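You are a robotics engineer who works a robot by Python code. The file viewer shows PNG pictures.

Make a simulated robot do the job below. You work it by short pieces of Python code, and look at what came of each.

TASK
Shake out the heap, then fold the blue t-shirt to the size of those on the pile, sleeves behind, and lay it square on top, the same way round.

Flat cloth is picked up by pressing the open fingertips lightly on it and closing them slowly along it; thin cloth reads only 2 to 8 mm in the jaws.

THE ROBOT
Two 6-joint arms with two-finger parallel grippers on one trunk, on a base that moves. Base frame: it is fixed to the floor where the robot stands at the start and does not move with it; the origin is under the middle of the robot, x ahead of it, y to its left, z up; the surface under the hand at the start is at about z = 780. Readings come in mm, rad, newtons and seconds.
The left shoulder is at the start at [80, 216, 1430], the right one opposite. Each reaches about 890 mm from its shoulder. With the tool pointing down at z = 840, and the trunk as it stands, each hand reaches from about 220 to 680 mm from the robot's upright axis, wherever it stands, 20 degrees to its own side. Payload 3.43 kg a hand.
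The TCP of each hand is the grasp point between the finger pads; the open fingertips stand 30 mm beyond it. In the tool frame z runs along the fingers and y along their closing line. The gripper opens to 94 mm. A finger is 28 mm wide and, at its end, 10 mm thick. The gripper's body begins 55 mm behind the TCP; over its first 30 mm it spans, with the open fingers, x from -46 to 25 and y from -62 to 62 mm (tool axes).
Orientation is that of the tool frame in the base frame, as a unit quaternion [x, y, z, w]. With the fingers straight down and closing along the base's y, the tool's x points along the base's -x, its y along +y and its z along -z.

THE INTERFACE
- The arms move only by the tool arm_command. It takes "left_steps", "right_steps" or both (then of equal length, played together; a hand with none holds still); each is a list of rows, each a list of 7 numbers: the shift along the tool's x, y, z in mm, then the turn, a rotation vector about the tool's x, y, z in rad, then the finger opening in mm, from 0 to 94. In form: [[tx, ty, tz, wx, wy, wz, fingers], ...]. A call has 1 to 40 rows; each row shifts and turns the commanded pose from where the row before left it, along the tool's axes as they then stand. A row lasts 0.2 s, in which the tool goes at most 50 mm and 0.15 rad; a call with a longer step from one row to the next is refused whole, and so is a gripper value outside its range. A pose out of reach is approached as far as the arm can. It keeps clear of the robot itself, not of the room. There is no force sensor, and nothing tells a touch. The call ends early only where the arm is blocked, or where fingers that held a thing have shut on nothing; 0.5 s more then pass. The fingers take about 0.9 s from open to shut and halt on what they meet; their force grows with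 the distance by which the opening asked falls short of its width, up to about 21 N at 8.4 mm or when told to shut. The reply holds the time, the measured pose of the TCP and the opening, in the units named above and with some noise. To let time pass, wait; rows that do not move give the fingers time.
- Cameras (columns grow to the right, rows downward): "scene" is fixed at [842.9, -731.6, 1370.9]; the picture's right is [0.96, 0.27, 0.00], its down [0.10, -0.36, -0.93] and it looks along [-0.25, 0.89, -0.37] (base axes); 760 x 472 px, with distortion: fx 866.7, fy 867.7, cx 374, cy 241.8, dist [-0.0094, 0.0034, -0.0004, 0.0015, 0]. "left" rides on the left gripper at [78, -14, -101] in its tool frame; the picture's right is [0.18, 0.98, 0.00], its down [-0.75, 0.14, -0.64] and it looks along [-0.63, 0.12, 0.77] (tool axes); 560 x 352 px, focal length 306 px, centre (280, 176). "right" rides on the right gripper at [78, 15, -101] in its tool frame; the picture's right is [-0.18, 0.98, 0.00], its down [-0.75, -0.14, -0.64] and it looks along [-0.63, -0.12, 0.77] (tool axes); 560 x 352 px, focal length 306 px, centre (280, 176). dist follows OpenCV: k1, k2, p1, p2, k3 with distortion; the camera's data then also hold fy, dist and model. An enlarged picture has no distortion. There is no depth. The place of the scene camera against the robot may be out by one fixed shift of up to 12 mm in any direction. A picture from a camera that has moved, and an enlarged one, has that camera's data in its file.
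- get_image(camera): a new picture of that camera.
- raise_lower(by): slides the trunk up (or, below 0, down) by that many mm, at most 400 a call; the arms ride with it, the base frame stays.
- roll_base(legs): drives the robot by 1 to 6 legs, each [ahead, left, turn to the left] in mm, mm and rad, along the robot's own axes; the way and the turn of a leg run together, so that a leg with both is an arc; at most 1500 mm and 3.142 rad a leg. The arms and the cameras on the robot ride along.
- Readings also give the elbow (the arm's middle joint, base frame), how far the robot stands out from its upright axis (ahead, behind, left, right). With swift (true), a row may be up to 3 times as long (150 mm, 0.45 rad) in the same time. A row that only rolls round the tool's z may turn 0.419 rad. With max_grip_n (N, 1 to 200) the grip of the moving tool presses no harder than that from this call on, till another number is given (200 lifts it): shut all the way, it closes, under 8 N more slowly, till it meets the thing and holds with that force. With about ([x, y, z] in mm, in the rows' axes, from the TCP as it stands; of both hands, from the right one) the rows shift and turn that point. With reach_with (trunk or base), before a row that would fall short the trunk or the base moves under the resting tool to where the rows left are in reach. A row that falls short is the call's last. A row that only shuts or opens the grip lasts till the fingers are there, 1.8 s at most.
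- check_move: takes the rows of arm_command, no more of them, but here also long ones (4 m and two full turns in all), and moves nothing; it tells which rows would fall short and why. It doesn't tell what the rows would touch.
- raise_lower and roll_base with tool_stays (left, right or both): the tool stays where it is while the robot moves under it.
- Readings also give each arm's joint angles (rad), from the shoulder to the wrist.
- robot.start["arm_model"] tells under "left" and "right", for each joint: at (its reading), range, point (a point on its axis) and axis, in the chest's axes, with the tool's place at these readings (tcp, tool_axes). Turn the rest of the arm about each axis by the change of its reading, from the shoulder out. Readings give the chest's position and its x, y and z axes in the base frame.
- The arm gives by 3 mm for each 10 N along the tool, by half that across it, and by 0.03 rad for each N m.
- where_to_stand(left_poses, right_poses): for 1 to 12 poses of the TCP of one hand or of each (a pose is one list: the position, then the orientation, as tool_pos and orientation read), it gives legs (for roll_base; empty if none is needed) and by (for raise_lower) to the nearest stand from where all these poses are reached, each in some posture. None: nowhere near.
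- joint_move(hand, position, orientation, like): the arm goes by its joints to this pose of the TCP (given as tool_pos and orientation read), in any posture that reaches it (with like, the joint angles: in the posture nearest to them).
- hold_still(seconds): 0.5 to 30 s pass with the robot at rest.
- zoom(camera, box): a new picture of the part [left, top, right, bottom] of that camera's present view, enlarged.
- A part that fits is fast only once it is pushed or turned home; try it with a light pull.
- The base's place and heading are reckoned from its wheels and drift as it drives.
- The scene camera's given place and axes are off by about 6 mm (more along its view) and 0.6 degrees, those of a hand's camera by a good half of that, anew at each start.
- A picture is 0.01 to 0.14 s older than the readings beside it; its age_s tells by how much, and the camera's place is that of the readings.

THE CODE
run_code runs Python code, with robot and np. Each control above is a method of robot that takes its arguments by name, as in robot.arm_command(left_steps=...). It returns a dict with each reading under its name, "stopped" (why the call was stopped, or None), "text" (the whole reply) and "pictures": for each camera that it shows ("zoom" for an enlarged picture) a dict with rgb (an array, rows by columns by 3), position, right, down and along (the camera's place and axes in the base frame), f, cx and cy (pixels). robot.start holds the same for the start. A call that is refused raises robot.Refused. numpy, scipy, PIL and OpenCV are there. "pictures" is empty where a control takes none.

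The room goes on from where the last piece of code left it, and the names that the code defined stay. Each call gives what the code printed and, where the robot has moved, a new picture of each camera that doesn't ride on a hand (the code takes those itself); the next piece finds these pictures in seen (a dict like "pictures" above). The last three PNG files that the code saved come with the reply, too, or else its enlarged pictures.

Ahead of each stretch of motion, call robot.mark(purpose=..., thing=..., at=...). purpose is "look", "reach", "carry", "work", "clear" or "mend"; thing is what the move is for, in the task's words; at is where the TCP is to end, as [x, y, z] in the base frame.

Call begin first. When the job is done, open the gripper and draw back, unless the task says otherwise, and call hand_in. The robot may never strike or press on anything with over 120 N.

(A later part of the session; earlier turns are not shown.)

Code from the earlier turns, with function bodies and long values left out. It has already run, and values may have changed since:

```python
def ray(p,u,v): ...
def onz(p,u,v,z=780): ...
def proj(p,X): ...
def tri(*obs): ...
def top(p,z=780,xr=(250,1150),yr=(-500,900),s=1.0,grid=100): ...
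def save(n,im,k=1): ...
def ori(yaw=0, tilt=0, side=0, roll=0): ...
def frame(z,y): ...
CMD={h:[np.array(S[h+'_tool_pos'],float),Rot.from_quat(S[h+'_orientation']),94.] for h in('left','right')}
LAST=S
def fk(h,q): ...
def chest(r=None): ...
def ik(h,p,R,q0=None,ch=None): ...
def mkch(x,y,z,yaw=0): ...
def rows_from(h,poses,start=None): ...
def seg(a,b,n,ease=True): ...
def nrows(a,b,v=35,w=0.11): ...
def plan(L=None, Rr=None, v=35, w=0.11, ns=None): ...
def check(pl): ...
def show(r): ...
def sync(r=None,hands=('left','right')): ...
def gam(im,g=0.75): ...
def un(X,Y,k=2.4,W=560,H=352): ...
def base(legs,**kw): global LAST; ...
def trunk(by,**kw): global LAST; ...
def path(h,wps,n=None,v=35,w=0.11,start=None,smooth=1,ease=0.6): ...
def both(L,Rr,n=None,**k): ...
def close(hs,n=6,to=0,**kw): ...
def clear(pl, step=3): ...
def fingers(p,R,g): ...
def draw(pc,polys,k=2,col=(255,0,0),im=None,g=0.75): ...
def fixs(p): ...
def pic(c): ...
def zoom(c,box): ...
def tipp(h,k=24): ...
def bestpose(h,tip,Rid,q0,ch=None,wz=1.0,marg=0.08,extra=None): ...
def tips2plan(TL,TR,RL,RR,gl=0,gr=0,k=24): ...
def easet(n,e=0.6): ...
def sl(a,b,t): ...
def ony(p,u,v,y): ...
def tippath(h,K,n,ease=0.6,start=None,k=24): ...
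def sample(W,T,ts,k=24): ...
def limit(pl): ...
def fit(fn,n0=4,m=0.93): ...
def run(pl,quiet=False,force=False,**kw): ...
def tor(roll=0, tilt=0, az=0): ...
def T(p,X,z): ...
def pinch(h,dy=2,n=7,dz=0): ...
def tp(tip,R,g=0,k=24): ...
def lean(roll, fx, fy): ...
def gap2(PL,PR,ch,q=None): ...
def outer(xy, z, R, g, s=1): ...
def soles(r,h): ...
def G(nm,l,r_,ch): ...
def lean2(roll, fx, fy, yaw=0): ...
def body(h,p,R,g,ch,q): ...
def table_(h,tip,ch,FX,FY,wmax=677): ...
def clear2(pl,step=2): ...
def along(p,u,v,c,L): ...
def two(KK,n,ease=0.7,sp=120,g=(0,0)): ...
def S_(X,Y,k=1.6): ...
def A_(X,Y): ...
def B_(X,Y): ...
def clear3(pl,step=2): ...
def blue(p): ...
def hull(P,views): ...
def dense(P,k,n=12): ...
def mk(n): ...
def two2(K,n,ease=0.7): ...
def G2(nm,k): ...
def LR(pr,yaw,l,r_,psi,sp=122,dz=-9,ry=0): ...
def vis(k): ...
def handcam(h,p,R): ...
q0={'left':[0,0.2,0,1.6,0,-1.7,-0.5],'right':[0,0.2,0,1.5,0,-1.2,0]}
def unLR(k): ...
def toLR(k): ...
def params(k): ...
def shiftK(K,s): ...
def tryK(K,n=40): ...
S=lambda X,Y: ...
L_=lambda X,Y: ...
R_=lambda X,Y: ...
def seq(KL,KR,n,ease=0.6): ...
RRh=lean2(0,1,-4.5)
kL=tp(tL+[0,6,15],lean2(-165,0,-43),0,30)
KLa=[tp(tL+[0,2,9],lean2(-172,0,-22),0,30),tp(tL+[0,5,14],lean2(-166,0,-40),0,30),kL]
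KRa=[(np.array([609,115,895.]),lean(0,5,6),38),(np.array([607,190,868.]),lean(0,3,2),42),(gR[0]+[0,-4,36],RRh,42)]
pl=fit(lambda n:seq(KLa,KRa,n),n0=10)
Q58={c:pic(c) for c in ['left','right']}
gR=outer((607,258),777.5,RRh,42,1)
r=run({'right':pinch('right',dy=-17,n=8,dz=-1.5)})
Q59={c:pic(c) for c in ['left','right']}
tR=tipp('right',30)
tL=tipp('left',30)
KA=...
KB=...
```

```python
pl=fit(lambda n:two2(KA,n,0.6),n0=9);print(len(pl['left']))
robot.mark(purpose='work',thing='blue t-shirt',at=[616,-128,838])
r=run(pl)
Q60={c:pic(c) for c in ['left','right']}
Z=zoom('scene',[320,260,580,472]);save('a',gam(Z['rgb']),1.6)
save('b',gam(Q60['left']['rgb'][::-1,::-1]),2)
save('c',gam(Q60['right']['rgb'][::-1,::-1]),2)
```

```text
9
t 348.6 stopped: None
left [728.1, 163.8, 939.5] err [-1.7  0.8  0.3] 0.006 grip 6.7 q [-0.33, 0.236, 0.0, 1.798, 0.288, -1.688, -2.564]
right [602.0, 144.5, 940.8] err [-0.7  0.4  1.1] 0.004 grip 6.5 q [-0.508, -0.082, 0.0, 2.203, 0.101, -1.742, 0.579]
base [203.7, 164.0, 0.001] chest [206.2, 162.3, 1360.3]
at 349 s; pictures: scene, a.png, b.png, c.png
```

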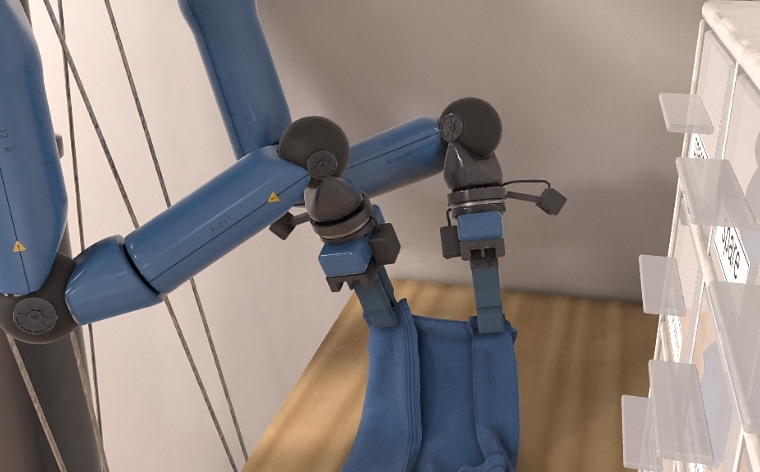

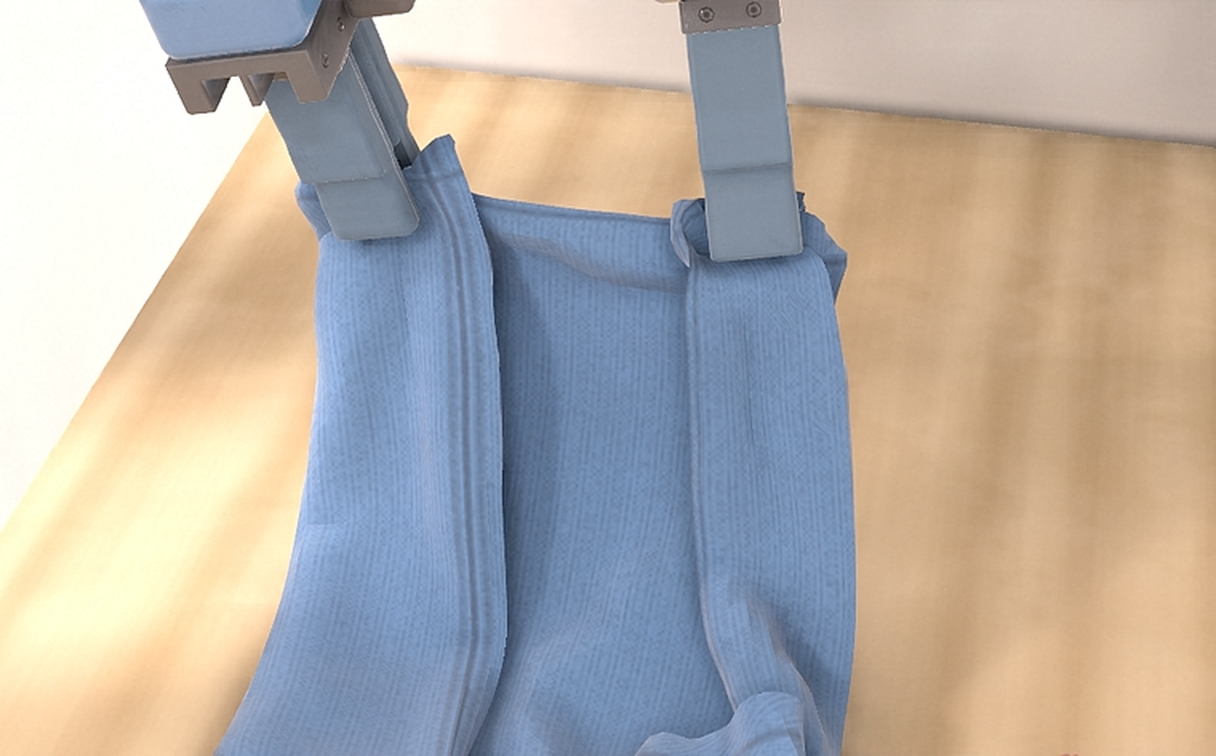

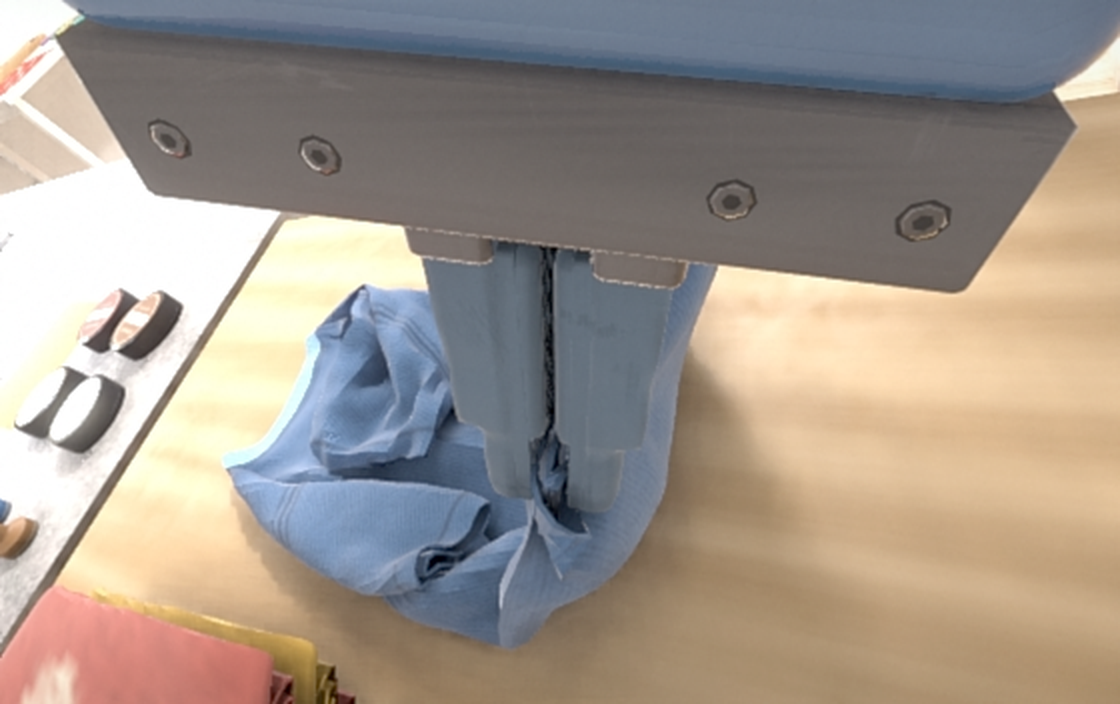

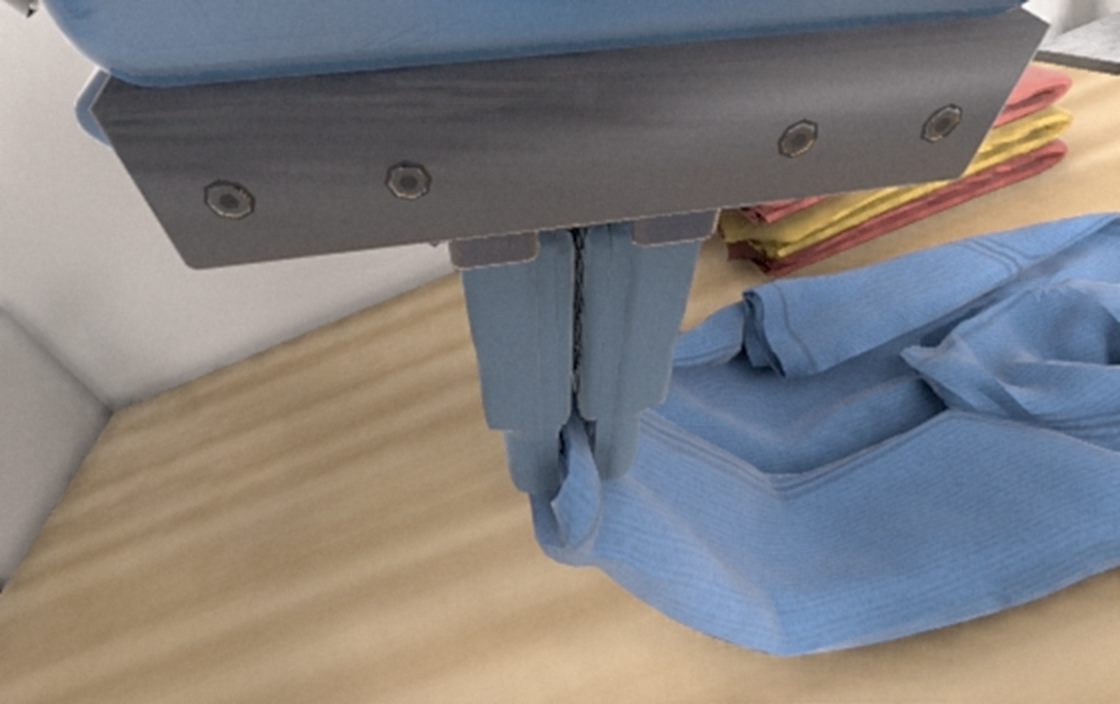

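```python
robot.mark(purpose='work',thing='blue t-shirt',at=[605,20,941])
r=base([[3,-124,0]])
Q61={c:pic(c) for c in ['left','right']}
save('a',gam(top(Q61['right'],784,(540,860),(-220,140),3,50)))
save('b',gam(top(Q61['left'],784,(540,860),(-220,140),3,50)))
save('c',gam(Q61['right']['rgb'][::-1,::-1]),2)
```

```text
t 351.1 stopped: None
left [730.5, 37.0, 939.8] err [0. 0. 0.] 0.0 grip 6.7 q [-0.33, 0.236, 0.0, 1.798, 0.288, -1.689, -2.562]
right [604.5, 17.8, 940.6] err [0. 0. 0.] 0.0 grip 6.5 q [-0.508, -0.082, 0.0, 2.203, 0.101, -1.742, 0.579]
base [210.1, 37.5, -0.001] chest [208.9, 35.9, 1360.3]
[600.0, 390.0, 350.0, 350.0]
at 351 s; pictures: scene, a.png, b.png, c.png
```

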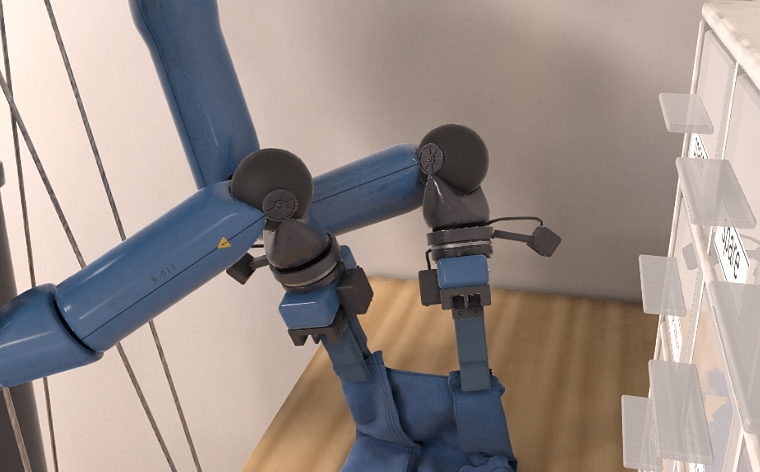

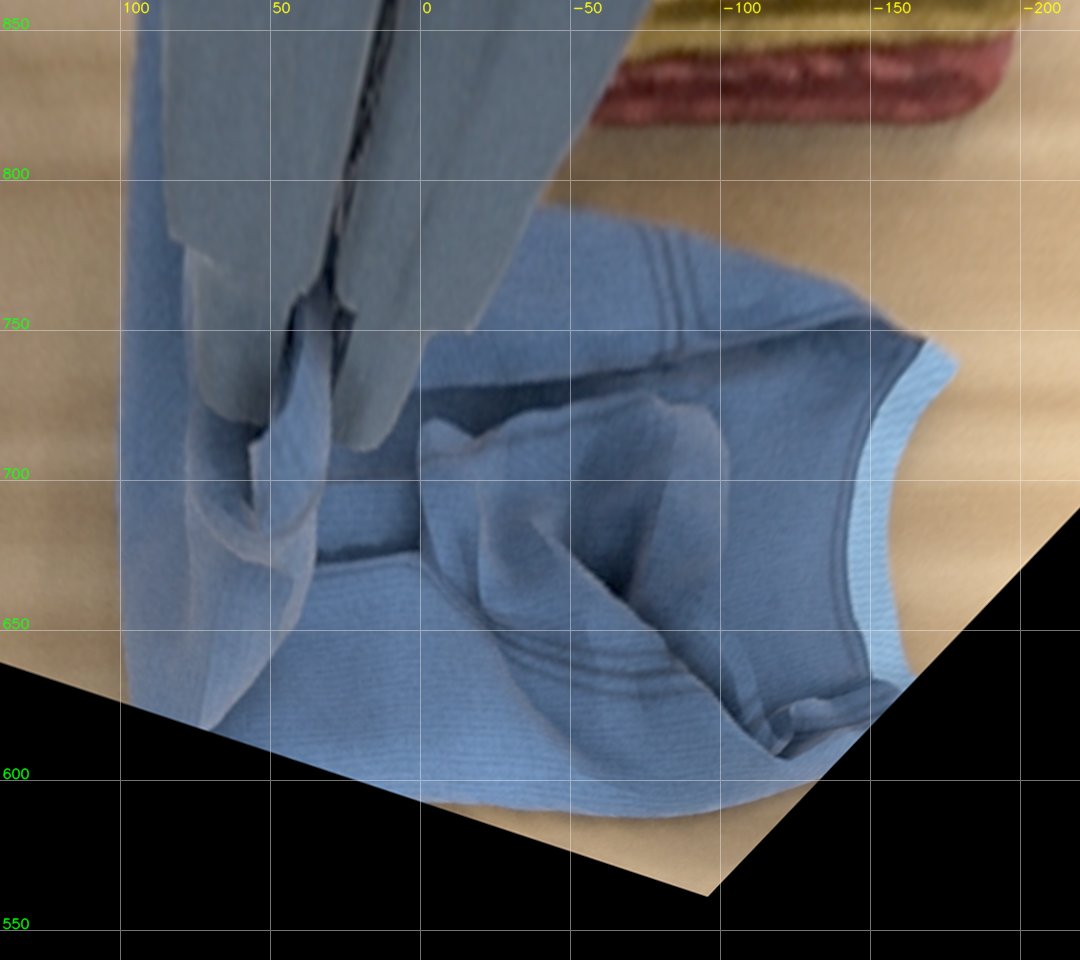

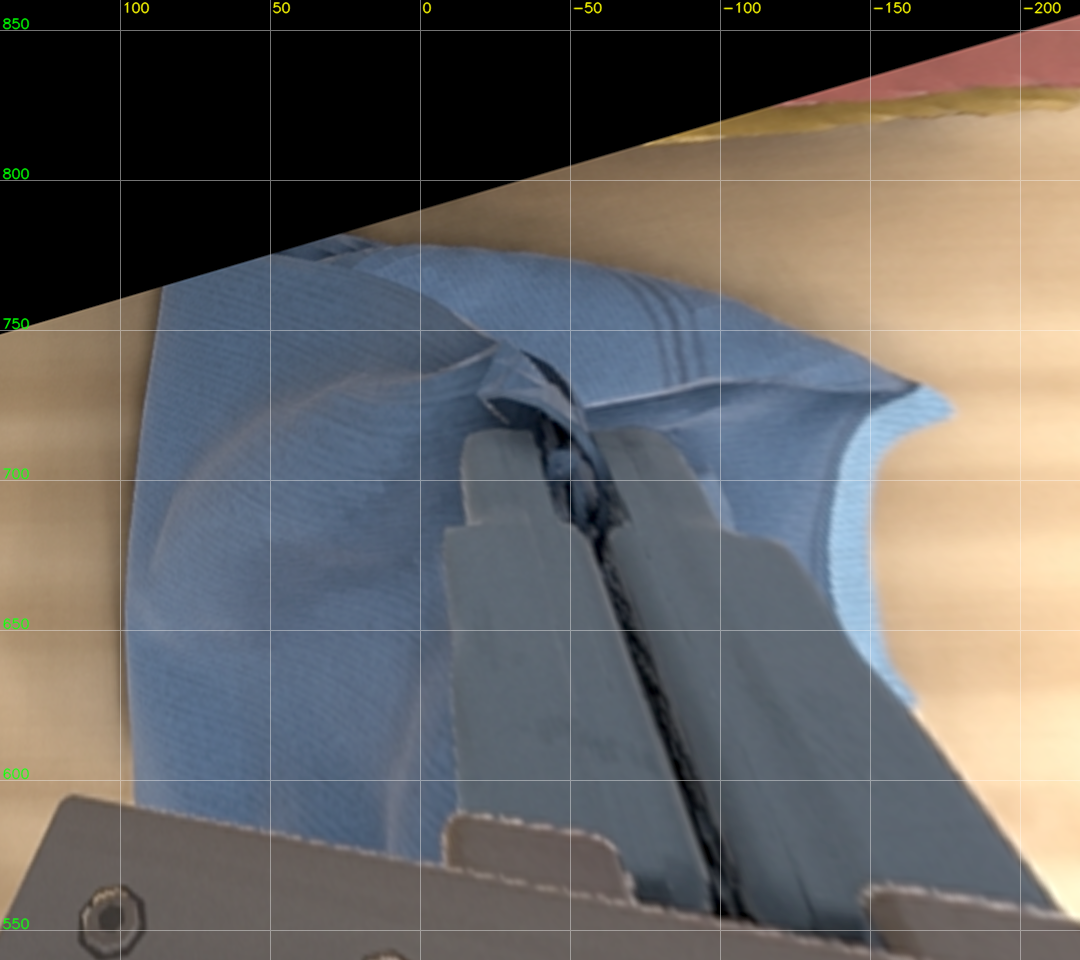

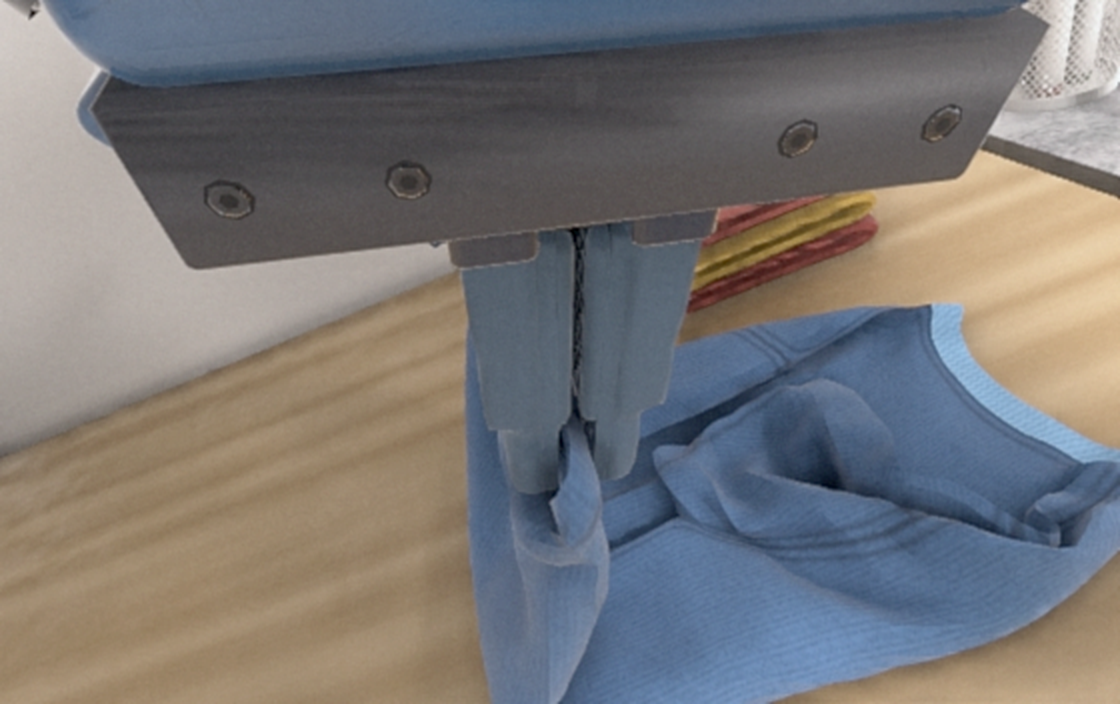

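```python
KB=[LR((614,-38,903),0,(12,-14),(18,14),2,sp=125,dz=0),LR((616,-95,860),-1,(8,-9),(14,14),0,sp=125,dz=0),LR((617,-121,810),-2,(5,-6),(10,10),0,sp=125,dz=0)]
pl=fit(lambda n:two2(KB,n,0.6),n0=11);print(len(pl['left']));clear2(pl,2)
robot.mark(purpose='work',thing='blue t-shirt',at=[float(v) for v in KB[-1][1][0]])
r=run(pl)
Q62={c:pic(c) for c in ['left','right']}
save('a',gam(top(Q62['right'],795,(540,860),(-220,140),3,50)))
save('b',gam(top(Q62['left'],795,(540,860),(-220,140),3,50)))
save('c',gam(Q62['right']['rgb'][::-1,::-1]),2)
```

```text
11
gaps [46. 41. 40. 46. 42. 40. 40.] xmax 842 ymin -236 err 0.0 0.0 wdL 642
t 353.9 stopped: None
left [739.1, -121.1, 839.6] err [-0.3  1.  -0.1] 0.002 grip 6.7 q [-0.679, 0.618, 0.0, 0.932, 0.03, -1.415, -2.491]
right [611.8, -125.6, 839.0] err [ 0.2  0.3 -0.1] 0.005 grip 6.7 q [-0.073, -0.183, 0.0, 1.998, 0.152, -1.618, 0.147]
base [210.1, 37.8, -0.001] chest [208.9, 36.8, 1360.3]
at 354 s; pictures: scene, a.png, b.png, c.png
```

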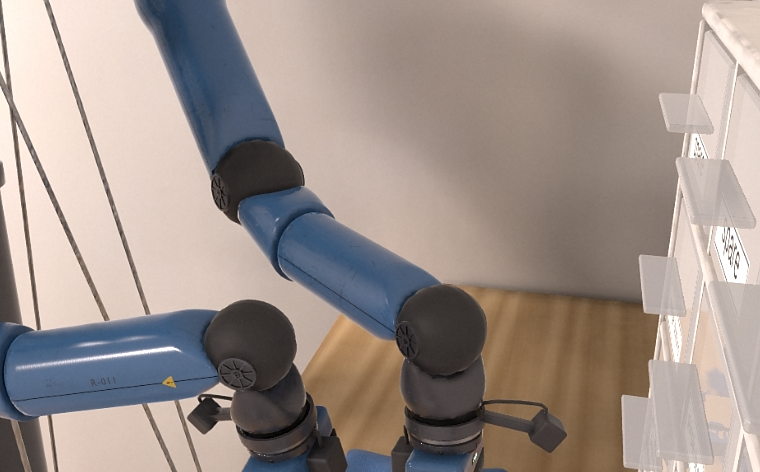

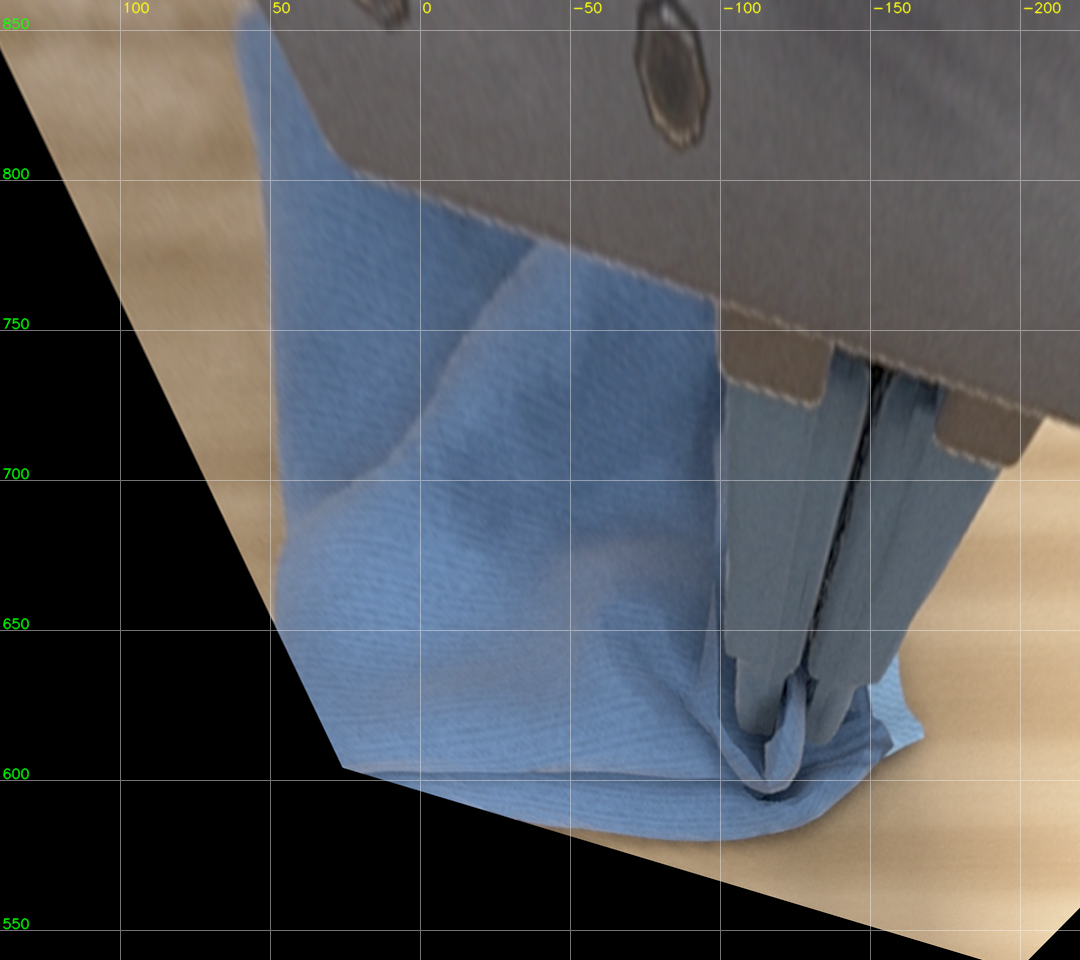

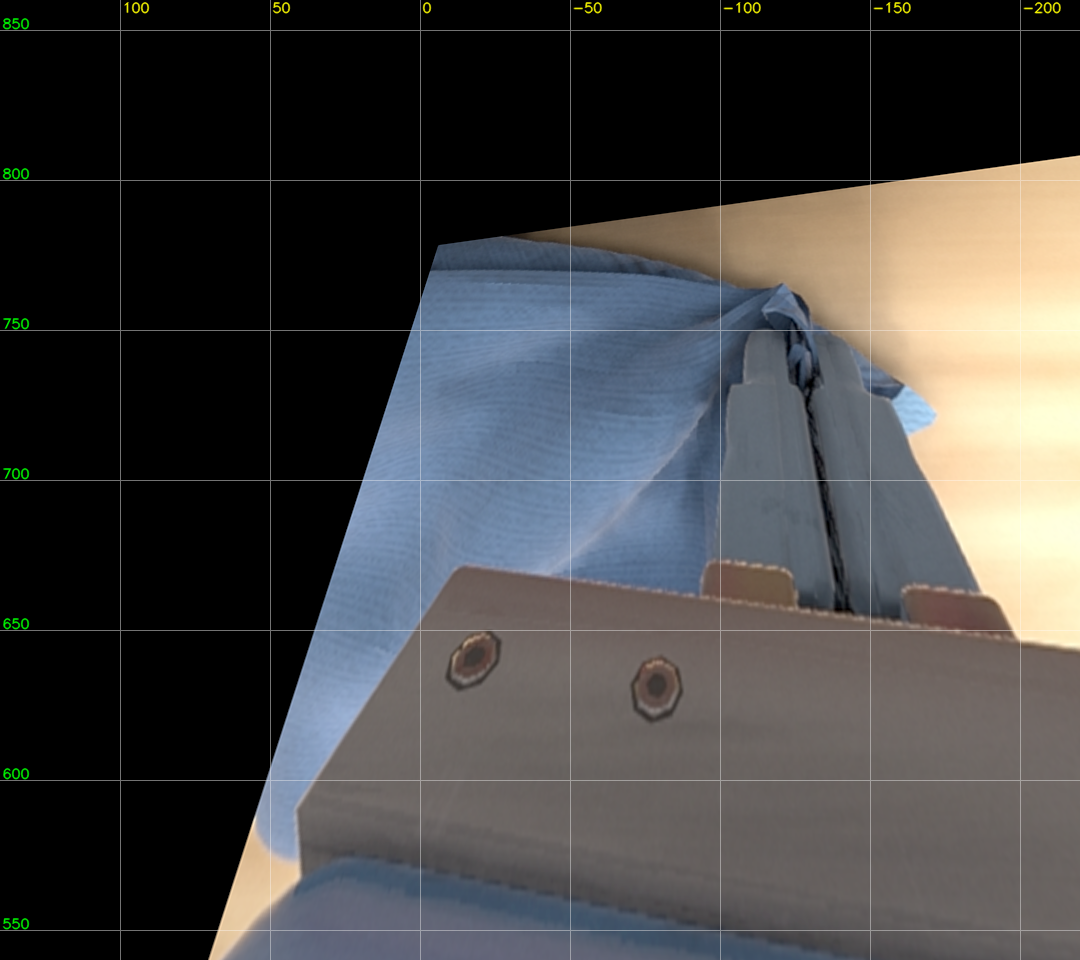

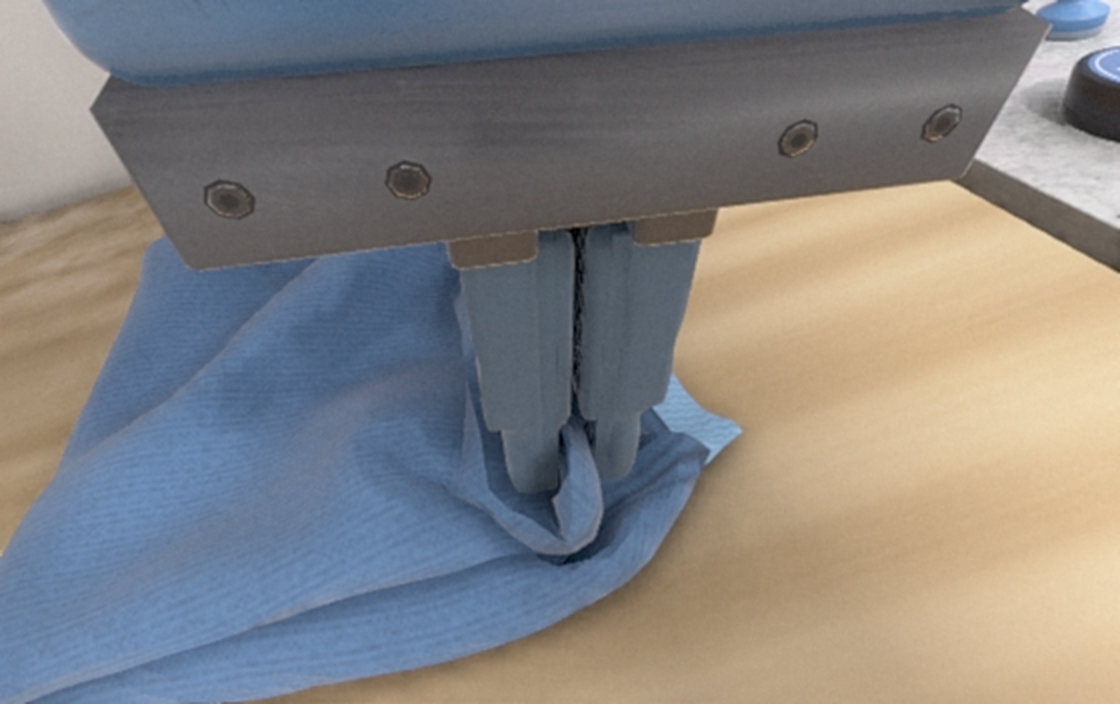

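```python
def wg(k,g): return tuple((p,R,g) for p,R,_ in k)
K1=[LR((613,-123,803),-2,(4,-5),(9,9),0,sp=130,dz=0)]
K2=[wg(LR((613,-134,805),-2,(4,-5),(9,9),0,sp=130,dz=0),30)]
K3=[wg(LR((613,-152,814),-2,(4,-5),(9,9),0,sp=130,dz=0),34),wg(LR((612,-150,848),-2,(5,-8),(10,10),0,sp=130,dz=0),36),
    wg(LR((606,-80,895),0,(6,-14),(12,10),2,sp=140,dz=-10),44),wg(LR((596,-25,905),0,(3,-10),(10,10),2,sp=150,dz=-22),50)]
def chain(Ks,ns,eases):
    sv={h:list(CMD[h]) for h in CMD};out={'left':[],'right':[]}
    for K,n,e in zip(Ks,ns,eases):
        p=two2(K,n,e)
        for h in out: out[h]+=p[h];CMD[h]=list(p[h][-1])
    for h in sv: CMD[h]=sv[h]
    return out
K3[-1]=(tp((746,30,880),lean2(-178,3,-8),50,30),K3[-1][1])
K3[-2]=(tp((746,-60,880),lean2(-178,6,-12),44,30),K3[-2][1])
pl=chain([K1,K2,K3],[2,4,13],[0,0,0.4]);print(limit(pl));clear2(pl,2)
robot.mark(purpose='clear',thing='blue t-shirt',at=[float(v) for v in K3[-1][1][0]])
r=run(pl)
Q63={c:pic(c) for c in ['scene','left','right']}
save('a',gam(top(Q63['right'],795,(540,860),(-220,140),3,50)))
save('b',gam(Q63['left']['rgb'][::-1,::-1]),2.4)
save('c',gam(Q63['right']['rgb'][::-1,::-1]),2.4)
```

```text
0.47992088348779915
gaps [42. 41. 42. 43. 45. 52. 52. 54. 56. 57. 57.] xmax 850 ymin -236 err 0.0 0.0 wdL 661
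t 358.4 stopped: None
left [743.8, 35.0, 909.6] err [-0.6  0.8 -0.1] 0.005 grip 49.7 q [-0.396, 0.387, 0.0, 1.532, 0.113, -1.817, -2.665]
right [590.4, -29.4, 933.7] err [-0.4  0.7 -0.4] 0.007 grip 49.9 q [-0.414, -0.099, 0.0, 2.229, 0.087, -1.892, 0.463]
base [210.1, 37.8, -0.001] chest [208.8, 36.6, 1360.3]
at 358 s; pictures: scene, a.png, b.png, c.png
```

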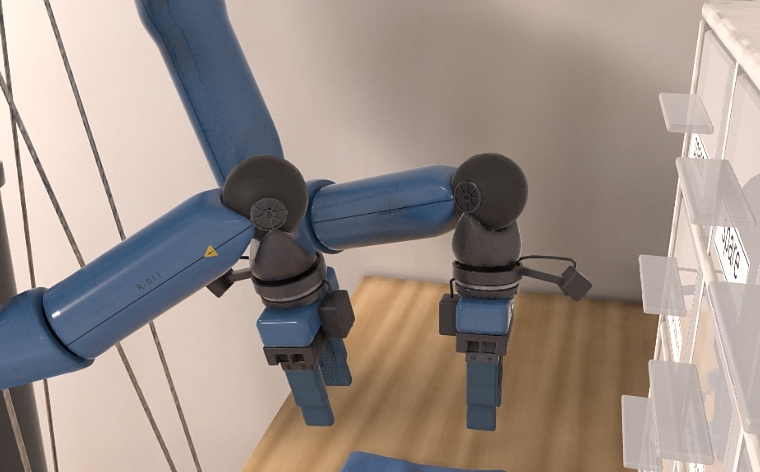

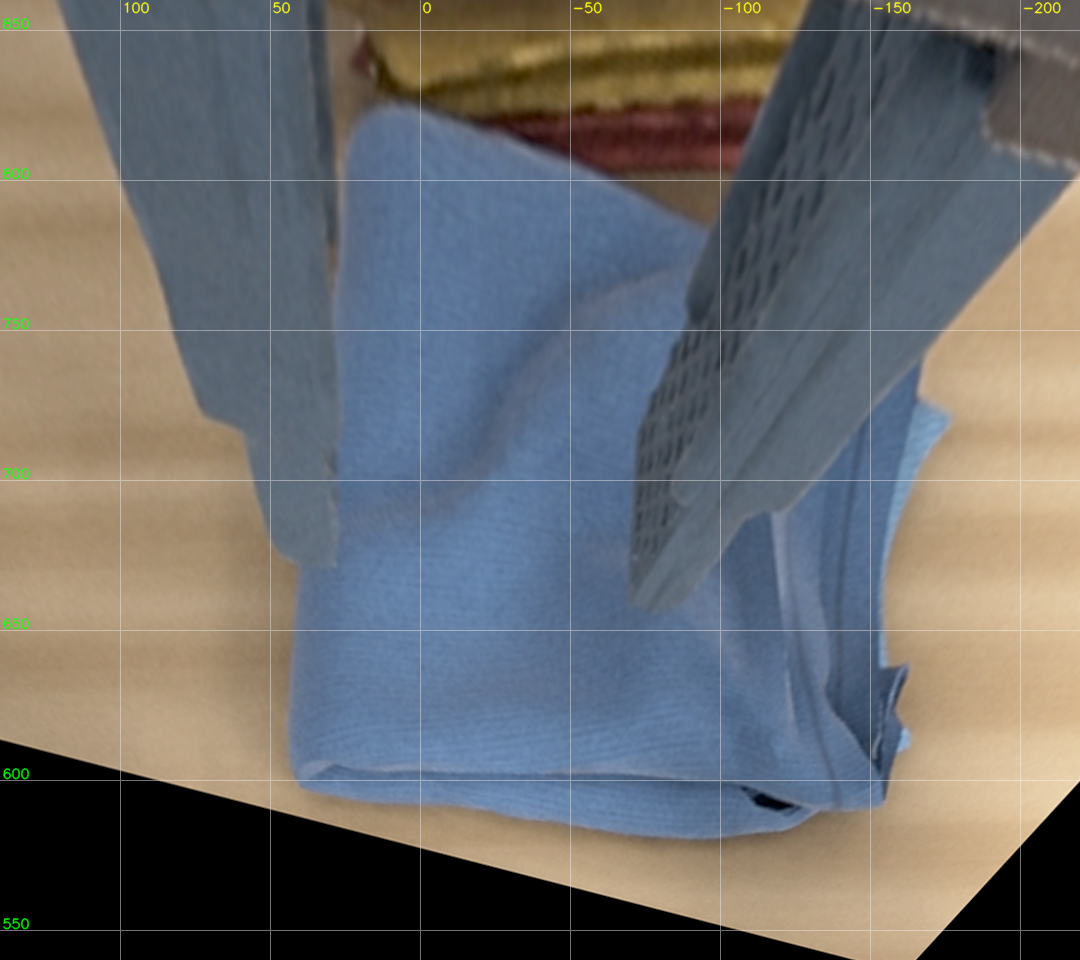

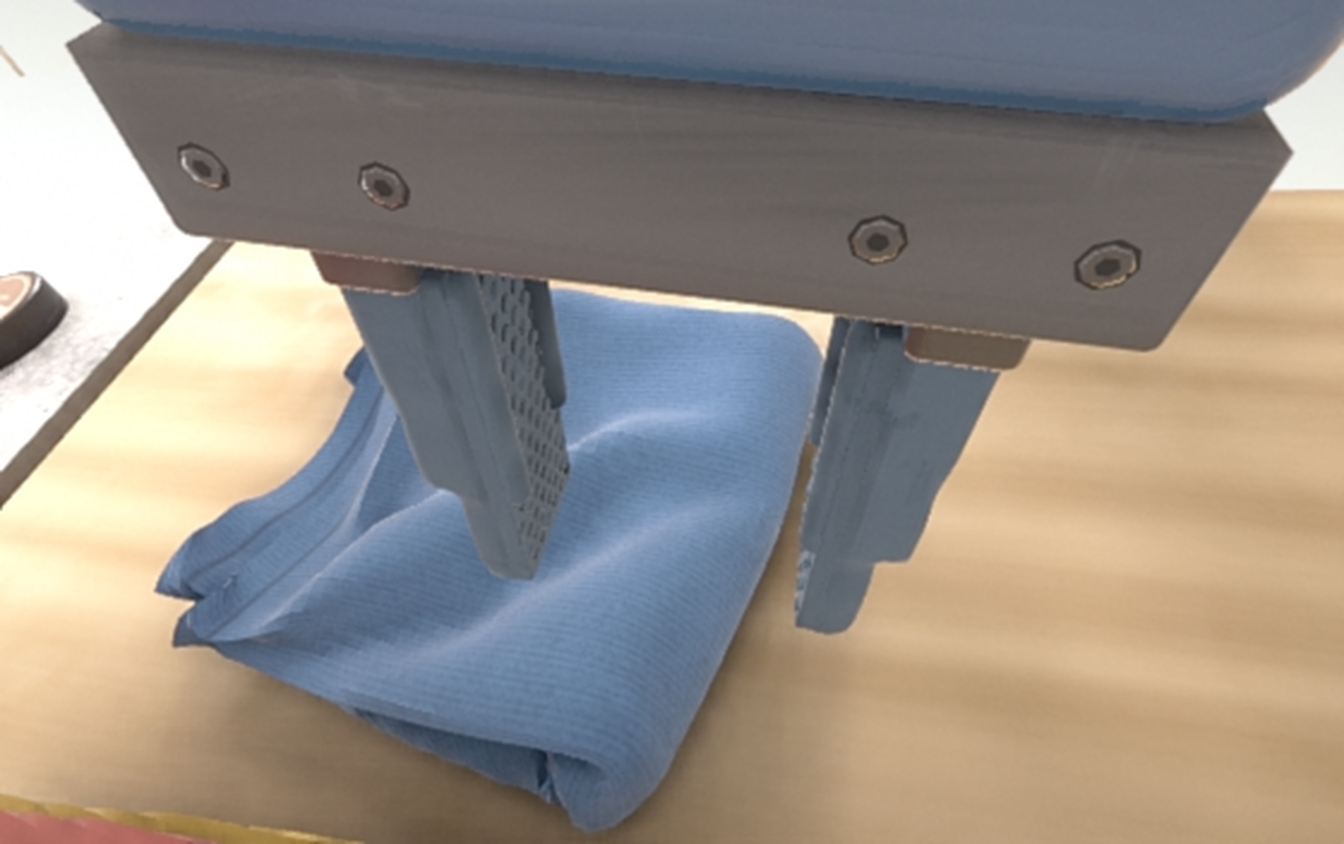

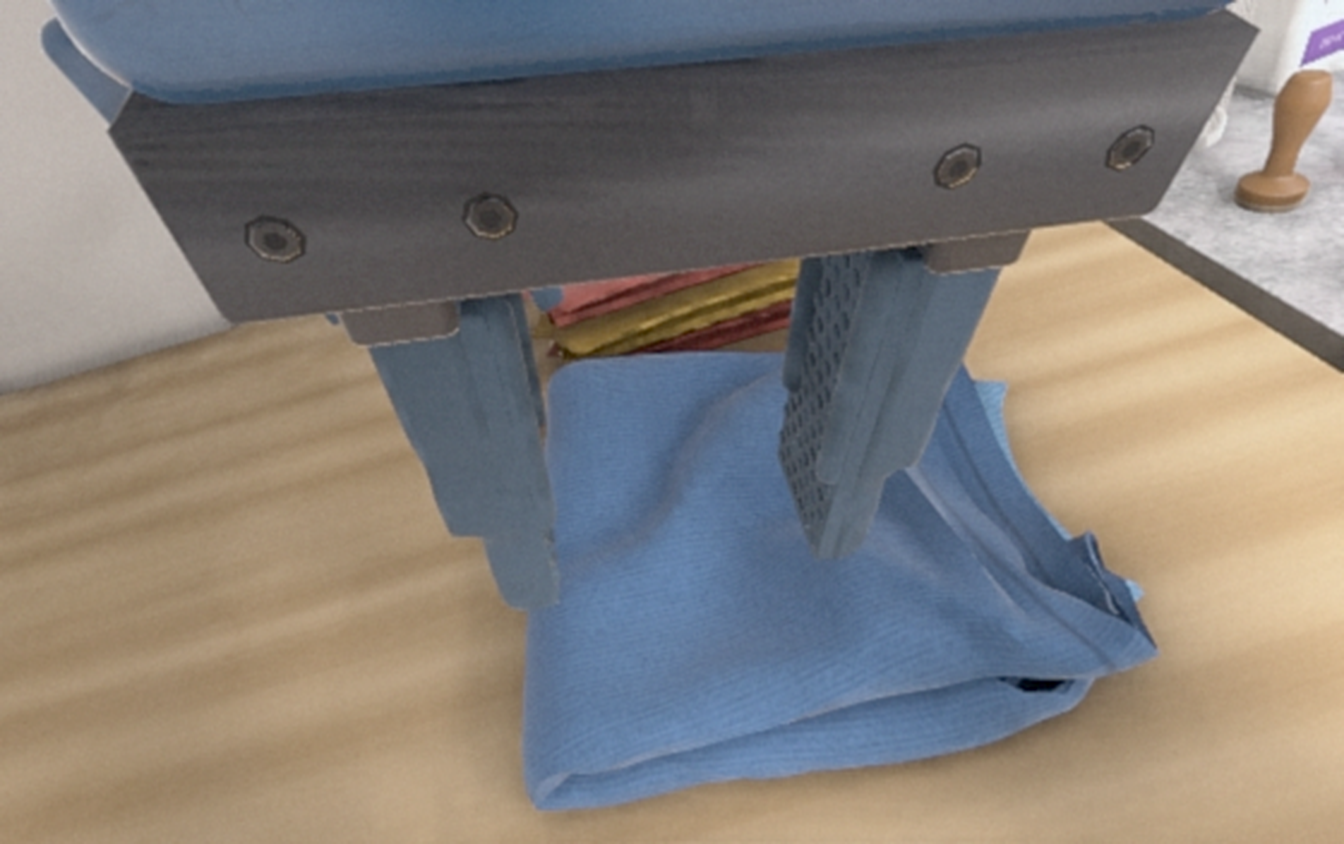

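```python
save('a',gam(top(Q63['left'],795,(540,860),(-220,140),3,50)))
Zl=zoom('left',[250,0,440,110]);save('b',gam(Zl['rgb'][::-1,::-1]),2.4)
print(tri((Q63['left'],*un(600,760)),(Q63['right'],*un(575,362))))
print(tri((Q63['left'],*un(790,318)),(Q63['right'],*un(560,765)),(Q63['scene'],353,452)))
for z in (783,800,815,825): print(z,[onz(Q63['left'],*un(X,Y),z)[:2].round() for X,Y in [(590,832),(660,785),(720,670),(790,510),(820,360),(600,760),(360,715)]])
```

```text
(array([778.58384615,   8.04656712, 824.78008084]), [5.034284714594336, 5.034284714594356])
(array([602.72812318,  32.81293305, 806.19646044]), [4.297115028043238, 4.035185658654199, 0.42532659308037174])
783 [array([788.,   3.]), array([772.,  20.]), array([736.,  31.]), array([675.,  46.]), array([601.,  49.]), array([769.,   1.]), array([771., -82.])]
800 [array([790.,   8.]), array([776.,  24.]), array([742.,  34.]), array([685.,  47.]), array([617.,  50.]), array([773.,   6.]), array([774., -71.])]
815 [array([792.,  12.]), array([778.,  27.]), array([747.,  36.]), array([695.,  49.]), array([631.,  51.]), array([776.,  10.]), array([777., -61.])]
825 [array([793.,  15.]), array([780.,  29.]), array([751.,  38.]), array([701.,  50.]), array([640.,  52.]), array([778.,  13.]), array([779., -55.])]
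at 358 s; pictures: a.png, b.png
```

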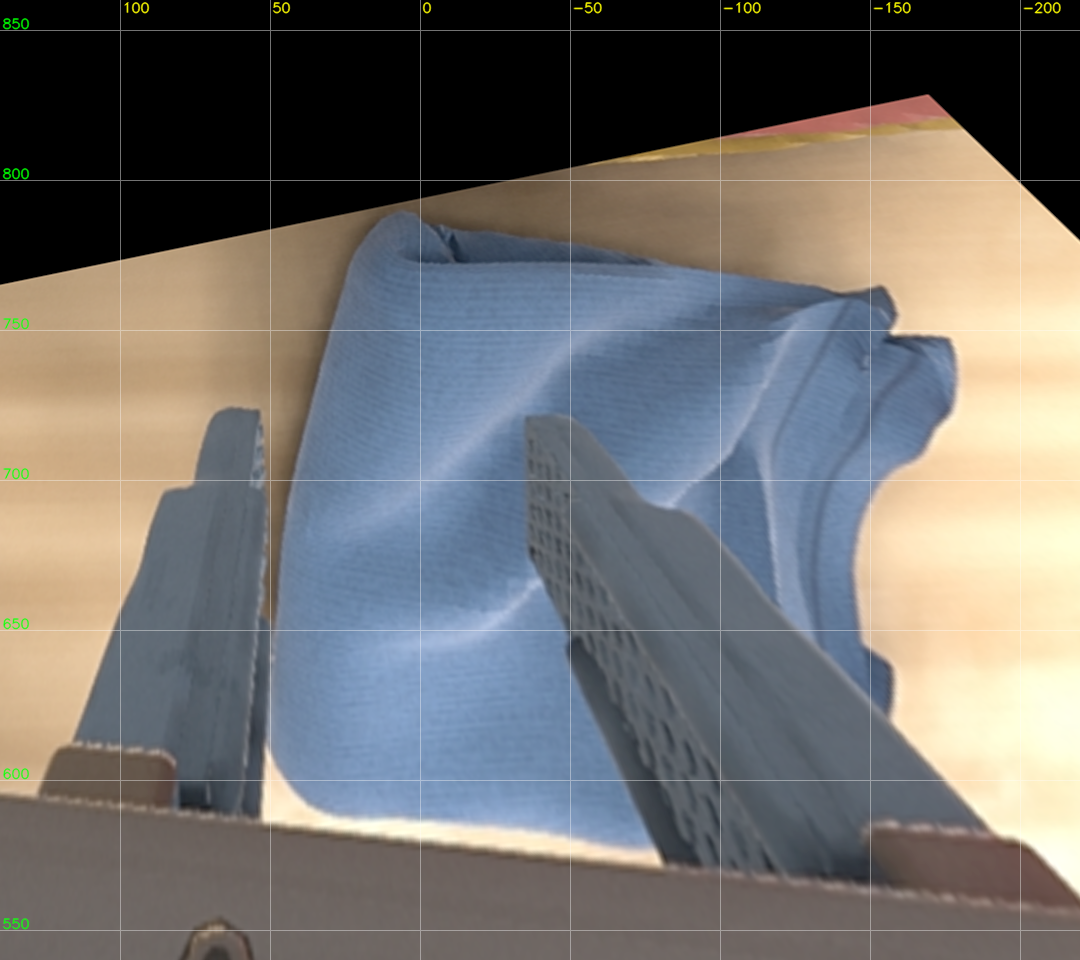

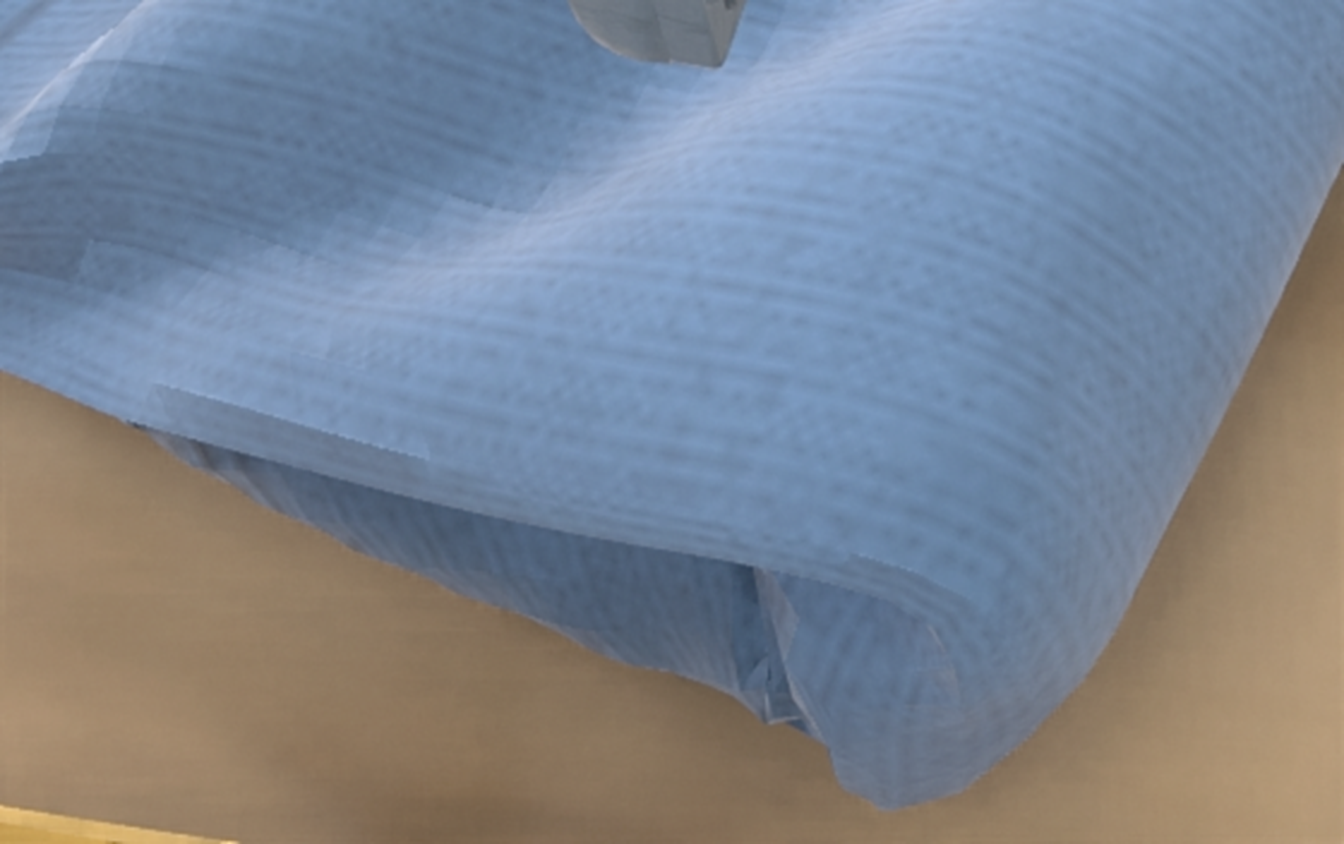

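```python
q0['left']=np.array(LAST['left_joint angles']);q0['right']=np.array(LAST['right_joint angles'])
def ev(k,cz):
    c,A=chest();ch=(np.array([c[0],c[1],cz]),A)
    A_=body('left',*k[0][:2],14,ch,q0['left']);B=body('right',*k[1][:2],14,ch,q0['right'])
    gp=(np.linalg.norm(A_[2][:,None]-B[2][None],axis=2)-A_[3][:,None]-B[3][None]).min()
    P=B[2];dd=np.sqrt(np.maximum(870-P[:,0],0)**2+np.maximum(P[:,1]+335,0)**2+np.maximum(1043-P[:,2],0)**2)-B[3]
    return dict(gap=gp,xmax=(A_[2][:-6,0]+A_[3][:-6]).max(),eL=A_[1],eR=B[1],wL=A_[4],wR=B[4],qL=A_[0],qR=B[0],dr=dd.min(),zL=(A_[2][:-6,2]-A_[3][:-6]).min(),zR=(B[2][:-6,2]-B[3][:-6]).min())
def ok(e,wall=1003): return e['gap']>18 and e['xmax']<wall and e['eL']<.5 and e['eR']<.5 and e['wL']<672 and e['wR']<672 and e['qL'][5]>-1.96 and e['qR'][5]>-1.96 and e['dr']>30 and e['qL'][6]>-2.95
def sh(nm,e): print(nm,'gap %.0f xmax %.0f err %.1f %.1f wd %.0f %.0f drawer %.0f z %.0f %.0f'%(e['gap'],e['xmax'],e['eL'],e['eR'],e['wL'],e['wR'],e['dr'],e['zL'],e['zR']),e['qL'].round(2),e['qR'].round(2),'OK' if ok(e) else '')
for cz in (1360,1300,1240,1180):
    for l,r_ in [((28,-15),(22,10)),((28,-25),(22,10)),((34,-28),(25,10)),((40,-32),(28,10))]:
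        sh('F %d %s %s'%(cz,l,r_),ev(LR((858,-175,850),3,l,r_,0,sp=116,dz=0),cz))
    for l,r_ in [((28,-12),(24,5)),((32,-18),(28,5))]:
        sh('H %d %s %s'%(cz,l,r_),ev(LR((848,45,1040),3,l,r_,0,sp=116,dz=0),cz))
```

```text
F 1360 (28, -15) (22, 10) gap 15 xmax 1006 err 61.6 0.0 wd 684 569 drawer 105 z 901 912 [-0.57  1.03  0.    0.22 -0.14 -0.64 -2.37] [ 0.07  0.38  0.    1.4   0.21 -1.41 -0.09] 
F 1360 (28, -25) (22, 10) gap 22 xmax 1004 err 51.0 0.0 wd 684 569 drawer 105 z 888 912 [-0.53  1.01  0.    0.22  0.09 -0.54 -2.5 ] [ 0.07  0.38  0.    1.4   0.21 -1.41 -0.09] 
F 1360 (34, -28) (25, 10) gap 12 xmax 987 err 42.0 0.0 wd 684 562 drawer 113 z 879 909 [-0.55  0.98  0.    0.22  0.01 -0.42 -2.39] [ 0.08  0.34  0.    1.44  0.22 -1.36 -0.09] 
F 1360 (40, -32) (28, 10) gap 3 xmax 969 err 35.9 0.0 wd 684 555 drawer 120 z 867 907 [-0.56  0.95  0.    0.22 -0.13 -0.29 -2.22] [ 0.08  0.31  0.    1.47  0.22 -1.31 -0.1 ] 
H 1360 (28, -12) (24, 5) gap -11 xmax 996 err 0.0 0.0 wd 597 518 drawer 309 z 1085 1035 [-0.28  0.8   0.    1.24  0.02 -1.51 -2.75] [-0.41  0.61  0.    1.64 -0.07 -1.83  0.34] 
H 1360 (32, -18) (28, 5) gap -7 xmax 984 err 0.0 0.0 wd 581 507 drawer 311 z 1066 1026 [-0.26  0.73  0.    1.33  0.09 -1.43 -2.72] [-0.42  0.56  0.    1.7  -0.1  -1.77  0.34] 
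F 1300 (28, -15) (22, 10) gap 15 xmax 1006 err 39.6 0.0 wd 684 540 drawer 105 z 901 912 [-0.57  1.11  0.    0.22 -0.13 -0.74 -2.38] [ 0.07  0.41  0.    1.54  0.21 -1.58 -0.06] 
F 1300 (28, -25) (22, 10) gap 22 xmax 1004 err 27.4 0.0 wd 684 540 drawer 105 z 888 912 [-0.53  1.09  0.    0.22  0.08 -0.63 -2.49] [ 0.07  0.41  0.    1.54  0.21 -1.58 -0.06] 
F 1300 (34, -28) (25, 10) gap 12 xmax 987 err 16.5 0.0 wd 684 532 drawer 113 z 879 909 [-0.55  1.06  0.    0.22  0.01 -0.51 -2.39] [ 0.08  0.37  0.    1.58  0.21 -1.53 -0.06] 
F 1300 (40, -32) (28, 10) gap 3 xmax 969 err 8.2 0.0 wd 684 525 drawer 120 z 867 907 [-0.56  1.02  0.    0.22 -0.1  -0.38 -2.24] [ 0.08  0.34  0.    1.61  0.22 -1.48 -0.06] 
H 1300 (28, -12) (24, 5) gap -19 xmax 996 err 0.0 0.0 wd 588 509 drawer 309 z 1048 1000 [-0.28  0.87  0.    1.29  0.02 -1.64 -2.75] [-0.41  0.7   0.    1.68 -0.07 -1.96  0.33] 
H 1300 (32, -18) (28, 5) gap -14 xmax 984 err 0.0 0.0 wd 571 497 drawer 311 z 1027 989 [-0.26  0.8   0.    1.39  0.09 -1.56 -2.71] [-0.42  0.66  0.    1.74 -0.1  -1.91  0.33] 
F 1240 (28, -15) (22, 10) gap 15 xmax 1006 err 22.2 0.0 wd 684 517 drawer 105 z 901 884 [-0.57  1.19  0.    0.22 -0.12 -0.84 -2.39] [ 0.07  0.46  0.    1.65  0.21 -1.74 -0.02] 
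F 1240 (28, -25) (22, 10) gap 22 xmax 1004 err 8.6 0.0 wd 684 517 drawer 105 z 888 884 [-0.53  1.17  0.    0.22  0.07 -0.74 -2.48] [ 0.07  0.46  0.    1.65  0.21 -1.74 -0.02] 
F 1240 (34, -28) (25, 10) gap 12 xmax 987 err 0.0 0.0 wd 679 508 drawer 113 z 879 878 [-0.55  1.03  0.    0.45  0.01 -0.73 -2.39] [ 0.08  0.43  0.    1.69  0.21 -1.7  -0.02] 
F 1240 (40, -32) (28, 10) gap 3 xmax 969 err 0.0 0.0 wd 669 499 drawer 120 z 867 872 [-0.56  0.91  0.    0.64 -0.06 -0.69 -2.29] [ 0.08  0.39  0.    1.73  0.22 -1.65 -0.02] 
H 1240 (28, -12) (24, 5) gap -27 xmax 996 err 0.0 20.0 wd 585 512 drawer 309 z 1017 967 [-0.28  0.97  0.    1.31  0.02 -1.75 -2.75] [-0.41  0.8   0.    1.67 -0.08 -2.01  0.32] 
H 1240 (32, -18) (28, 5) gap -19 xmax 984 err 0.0 8.0 wd 566 495 drawer 311 z 995 958 [-0.26  0.9   0.    1.41  0.09 -1.68 -2.7 ] [-0.42  0.77  0.    1.74 -0.11 -2.01  0.32] 
F 1180 (28, -15) (22, 10) gap 15 xmax 1006 err 9.6 0.0 wd 684 500 drawer 105 z 901 841 [-0.57  1.28  0.    0.22 -0.11 -0.94 -2.41] [ 0.07  0.54  0.    1.73  0.22 -1.89  0.01] 
F 1180 (28, -25) (22, 10) gap 22 xmax 1004 err 0.0 0.0 wd 678 500 drawer 105 z 888 841 [-0.53  1.14  0.    0.48  0.06 -0.97 -2.46] [ 0.07  0.54  0.    1.73  0.22 -1.89  0.01] 
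F 1180 (34, -28) (25, 10) gap 12 xmax 987 err 0.0 0.0 wd 663 490 drawer 113 z 879 834 [-0.55  0.99  0.    0.72  0.   -0.96 -2.39] [ 0.08  0.51  0.    1.77  0.22 -1.85  0.01] 
F 1180 (40, -32) (28, 10) gap 3 xmax 969 err 0.0 0.0 wd 650 480 drawer 120 z 867 827 [-0.56  0.9   0.    0.85 -0.05 -0.89 -2.3 ] [ 0.08  0.48  0.    1.81  0.22 -1.8   0.01] 
H 1180 (28, -12) (24, 5) gap -33 xmax 996 err 0.0 47.6 wd 589 525 drawer 309 z 994 939 [-0.28  1.08  0.    1.29  0.02 -1.84 -2.74] [-0.41  0.91  0.    1.61 -0.08 -2.01  0.32] 
H 1180 (32, -18) (28, 5) gap -23 xmax 984 err 0.0 36.1 wd 568 506 drawer 311 z 970 928 [-0.26  1.01  0.    1.4   0.09 -1.78 -2.69] [-0.42  0.87  0.    1.7  -0.12 -2.01  0.31]
at 358 s; pictures: none, as the robot has not moved
```

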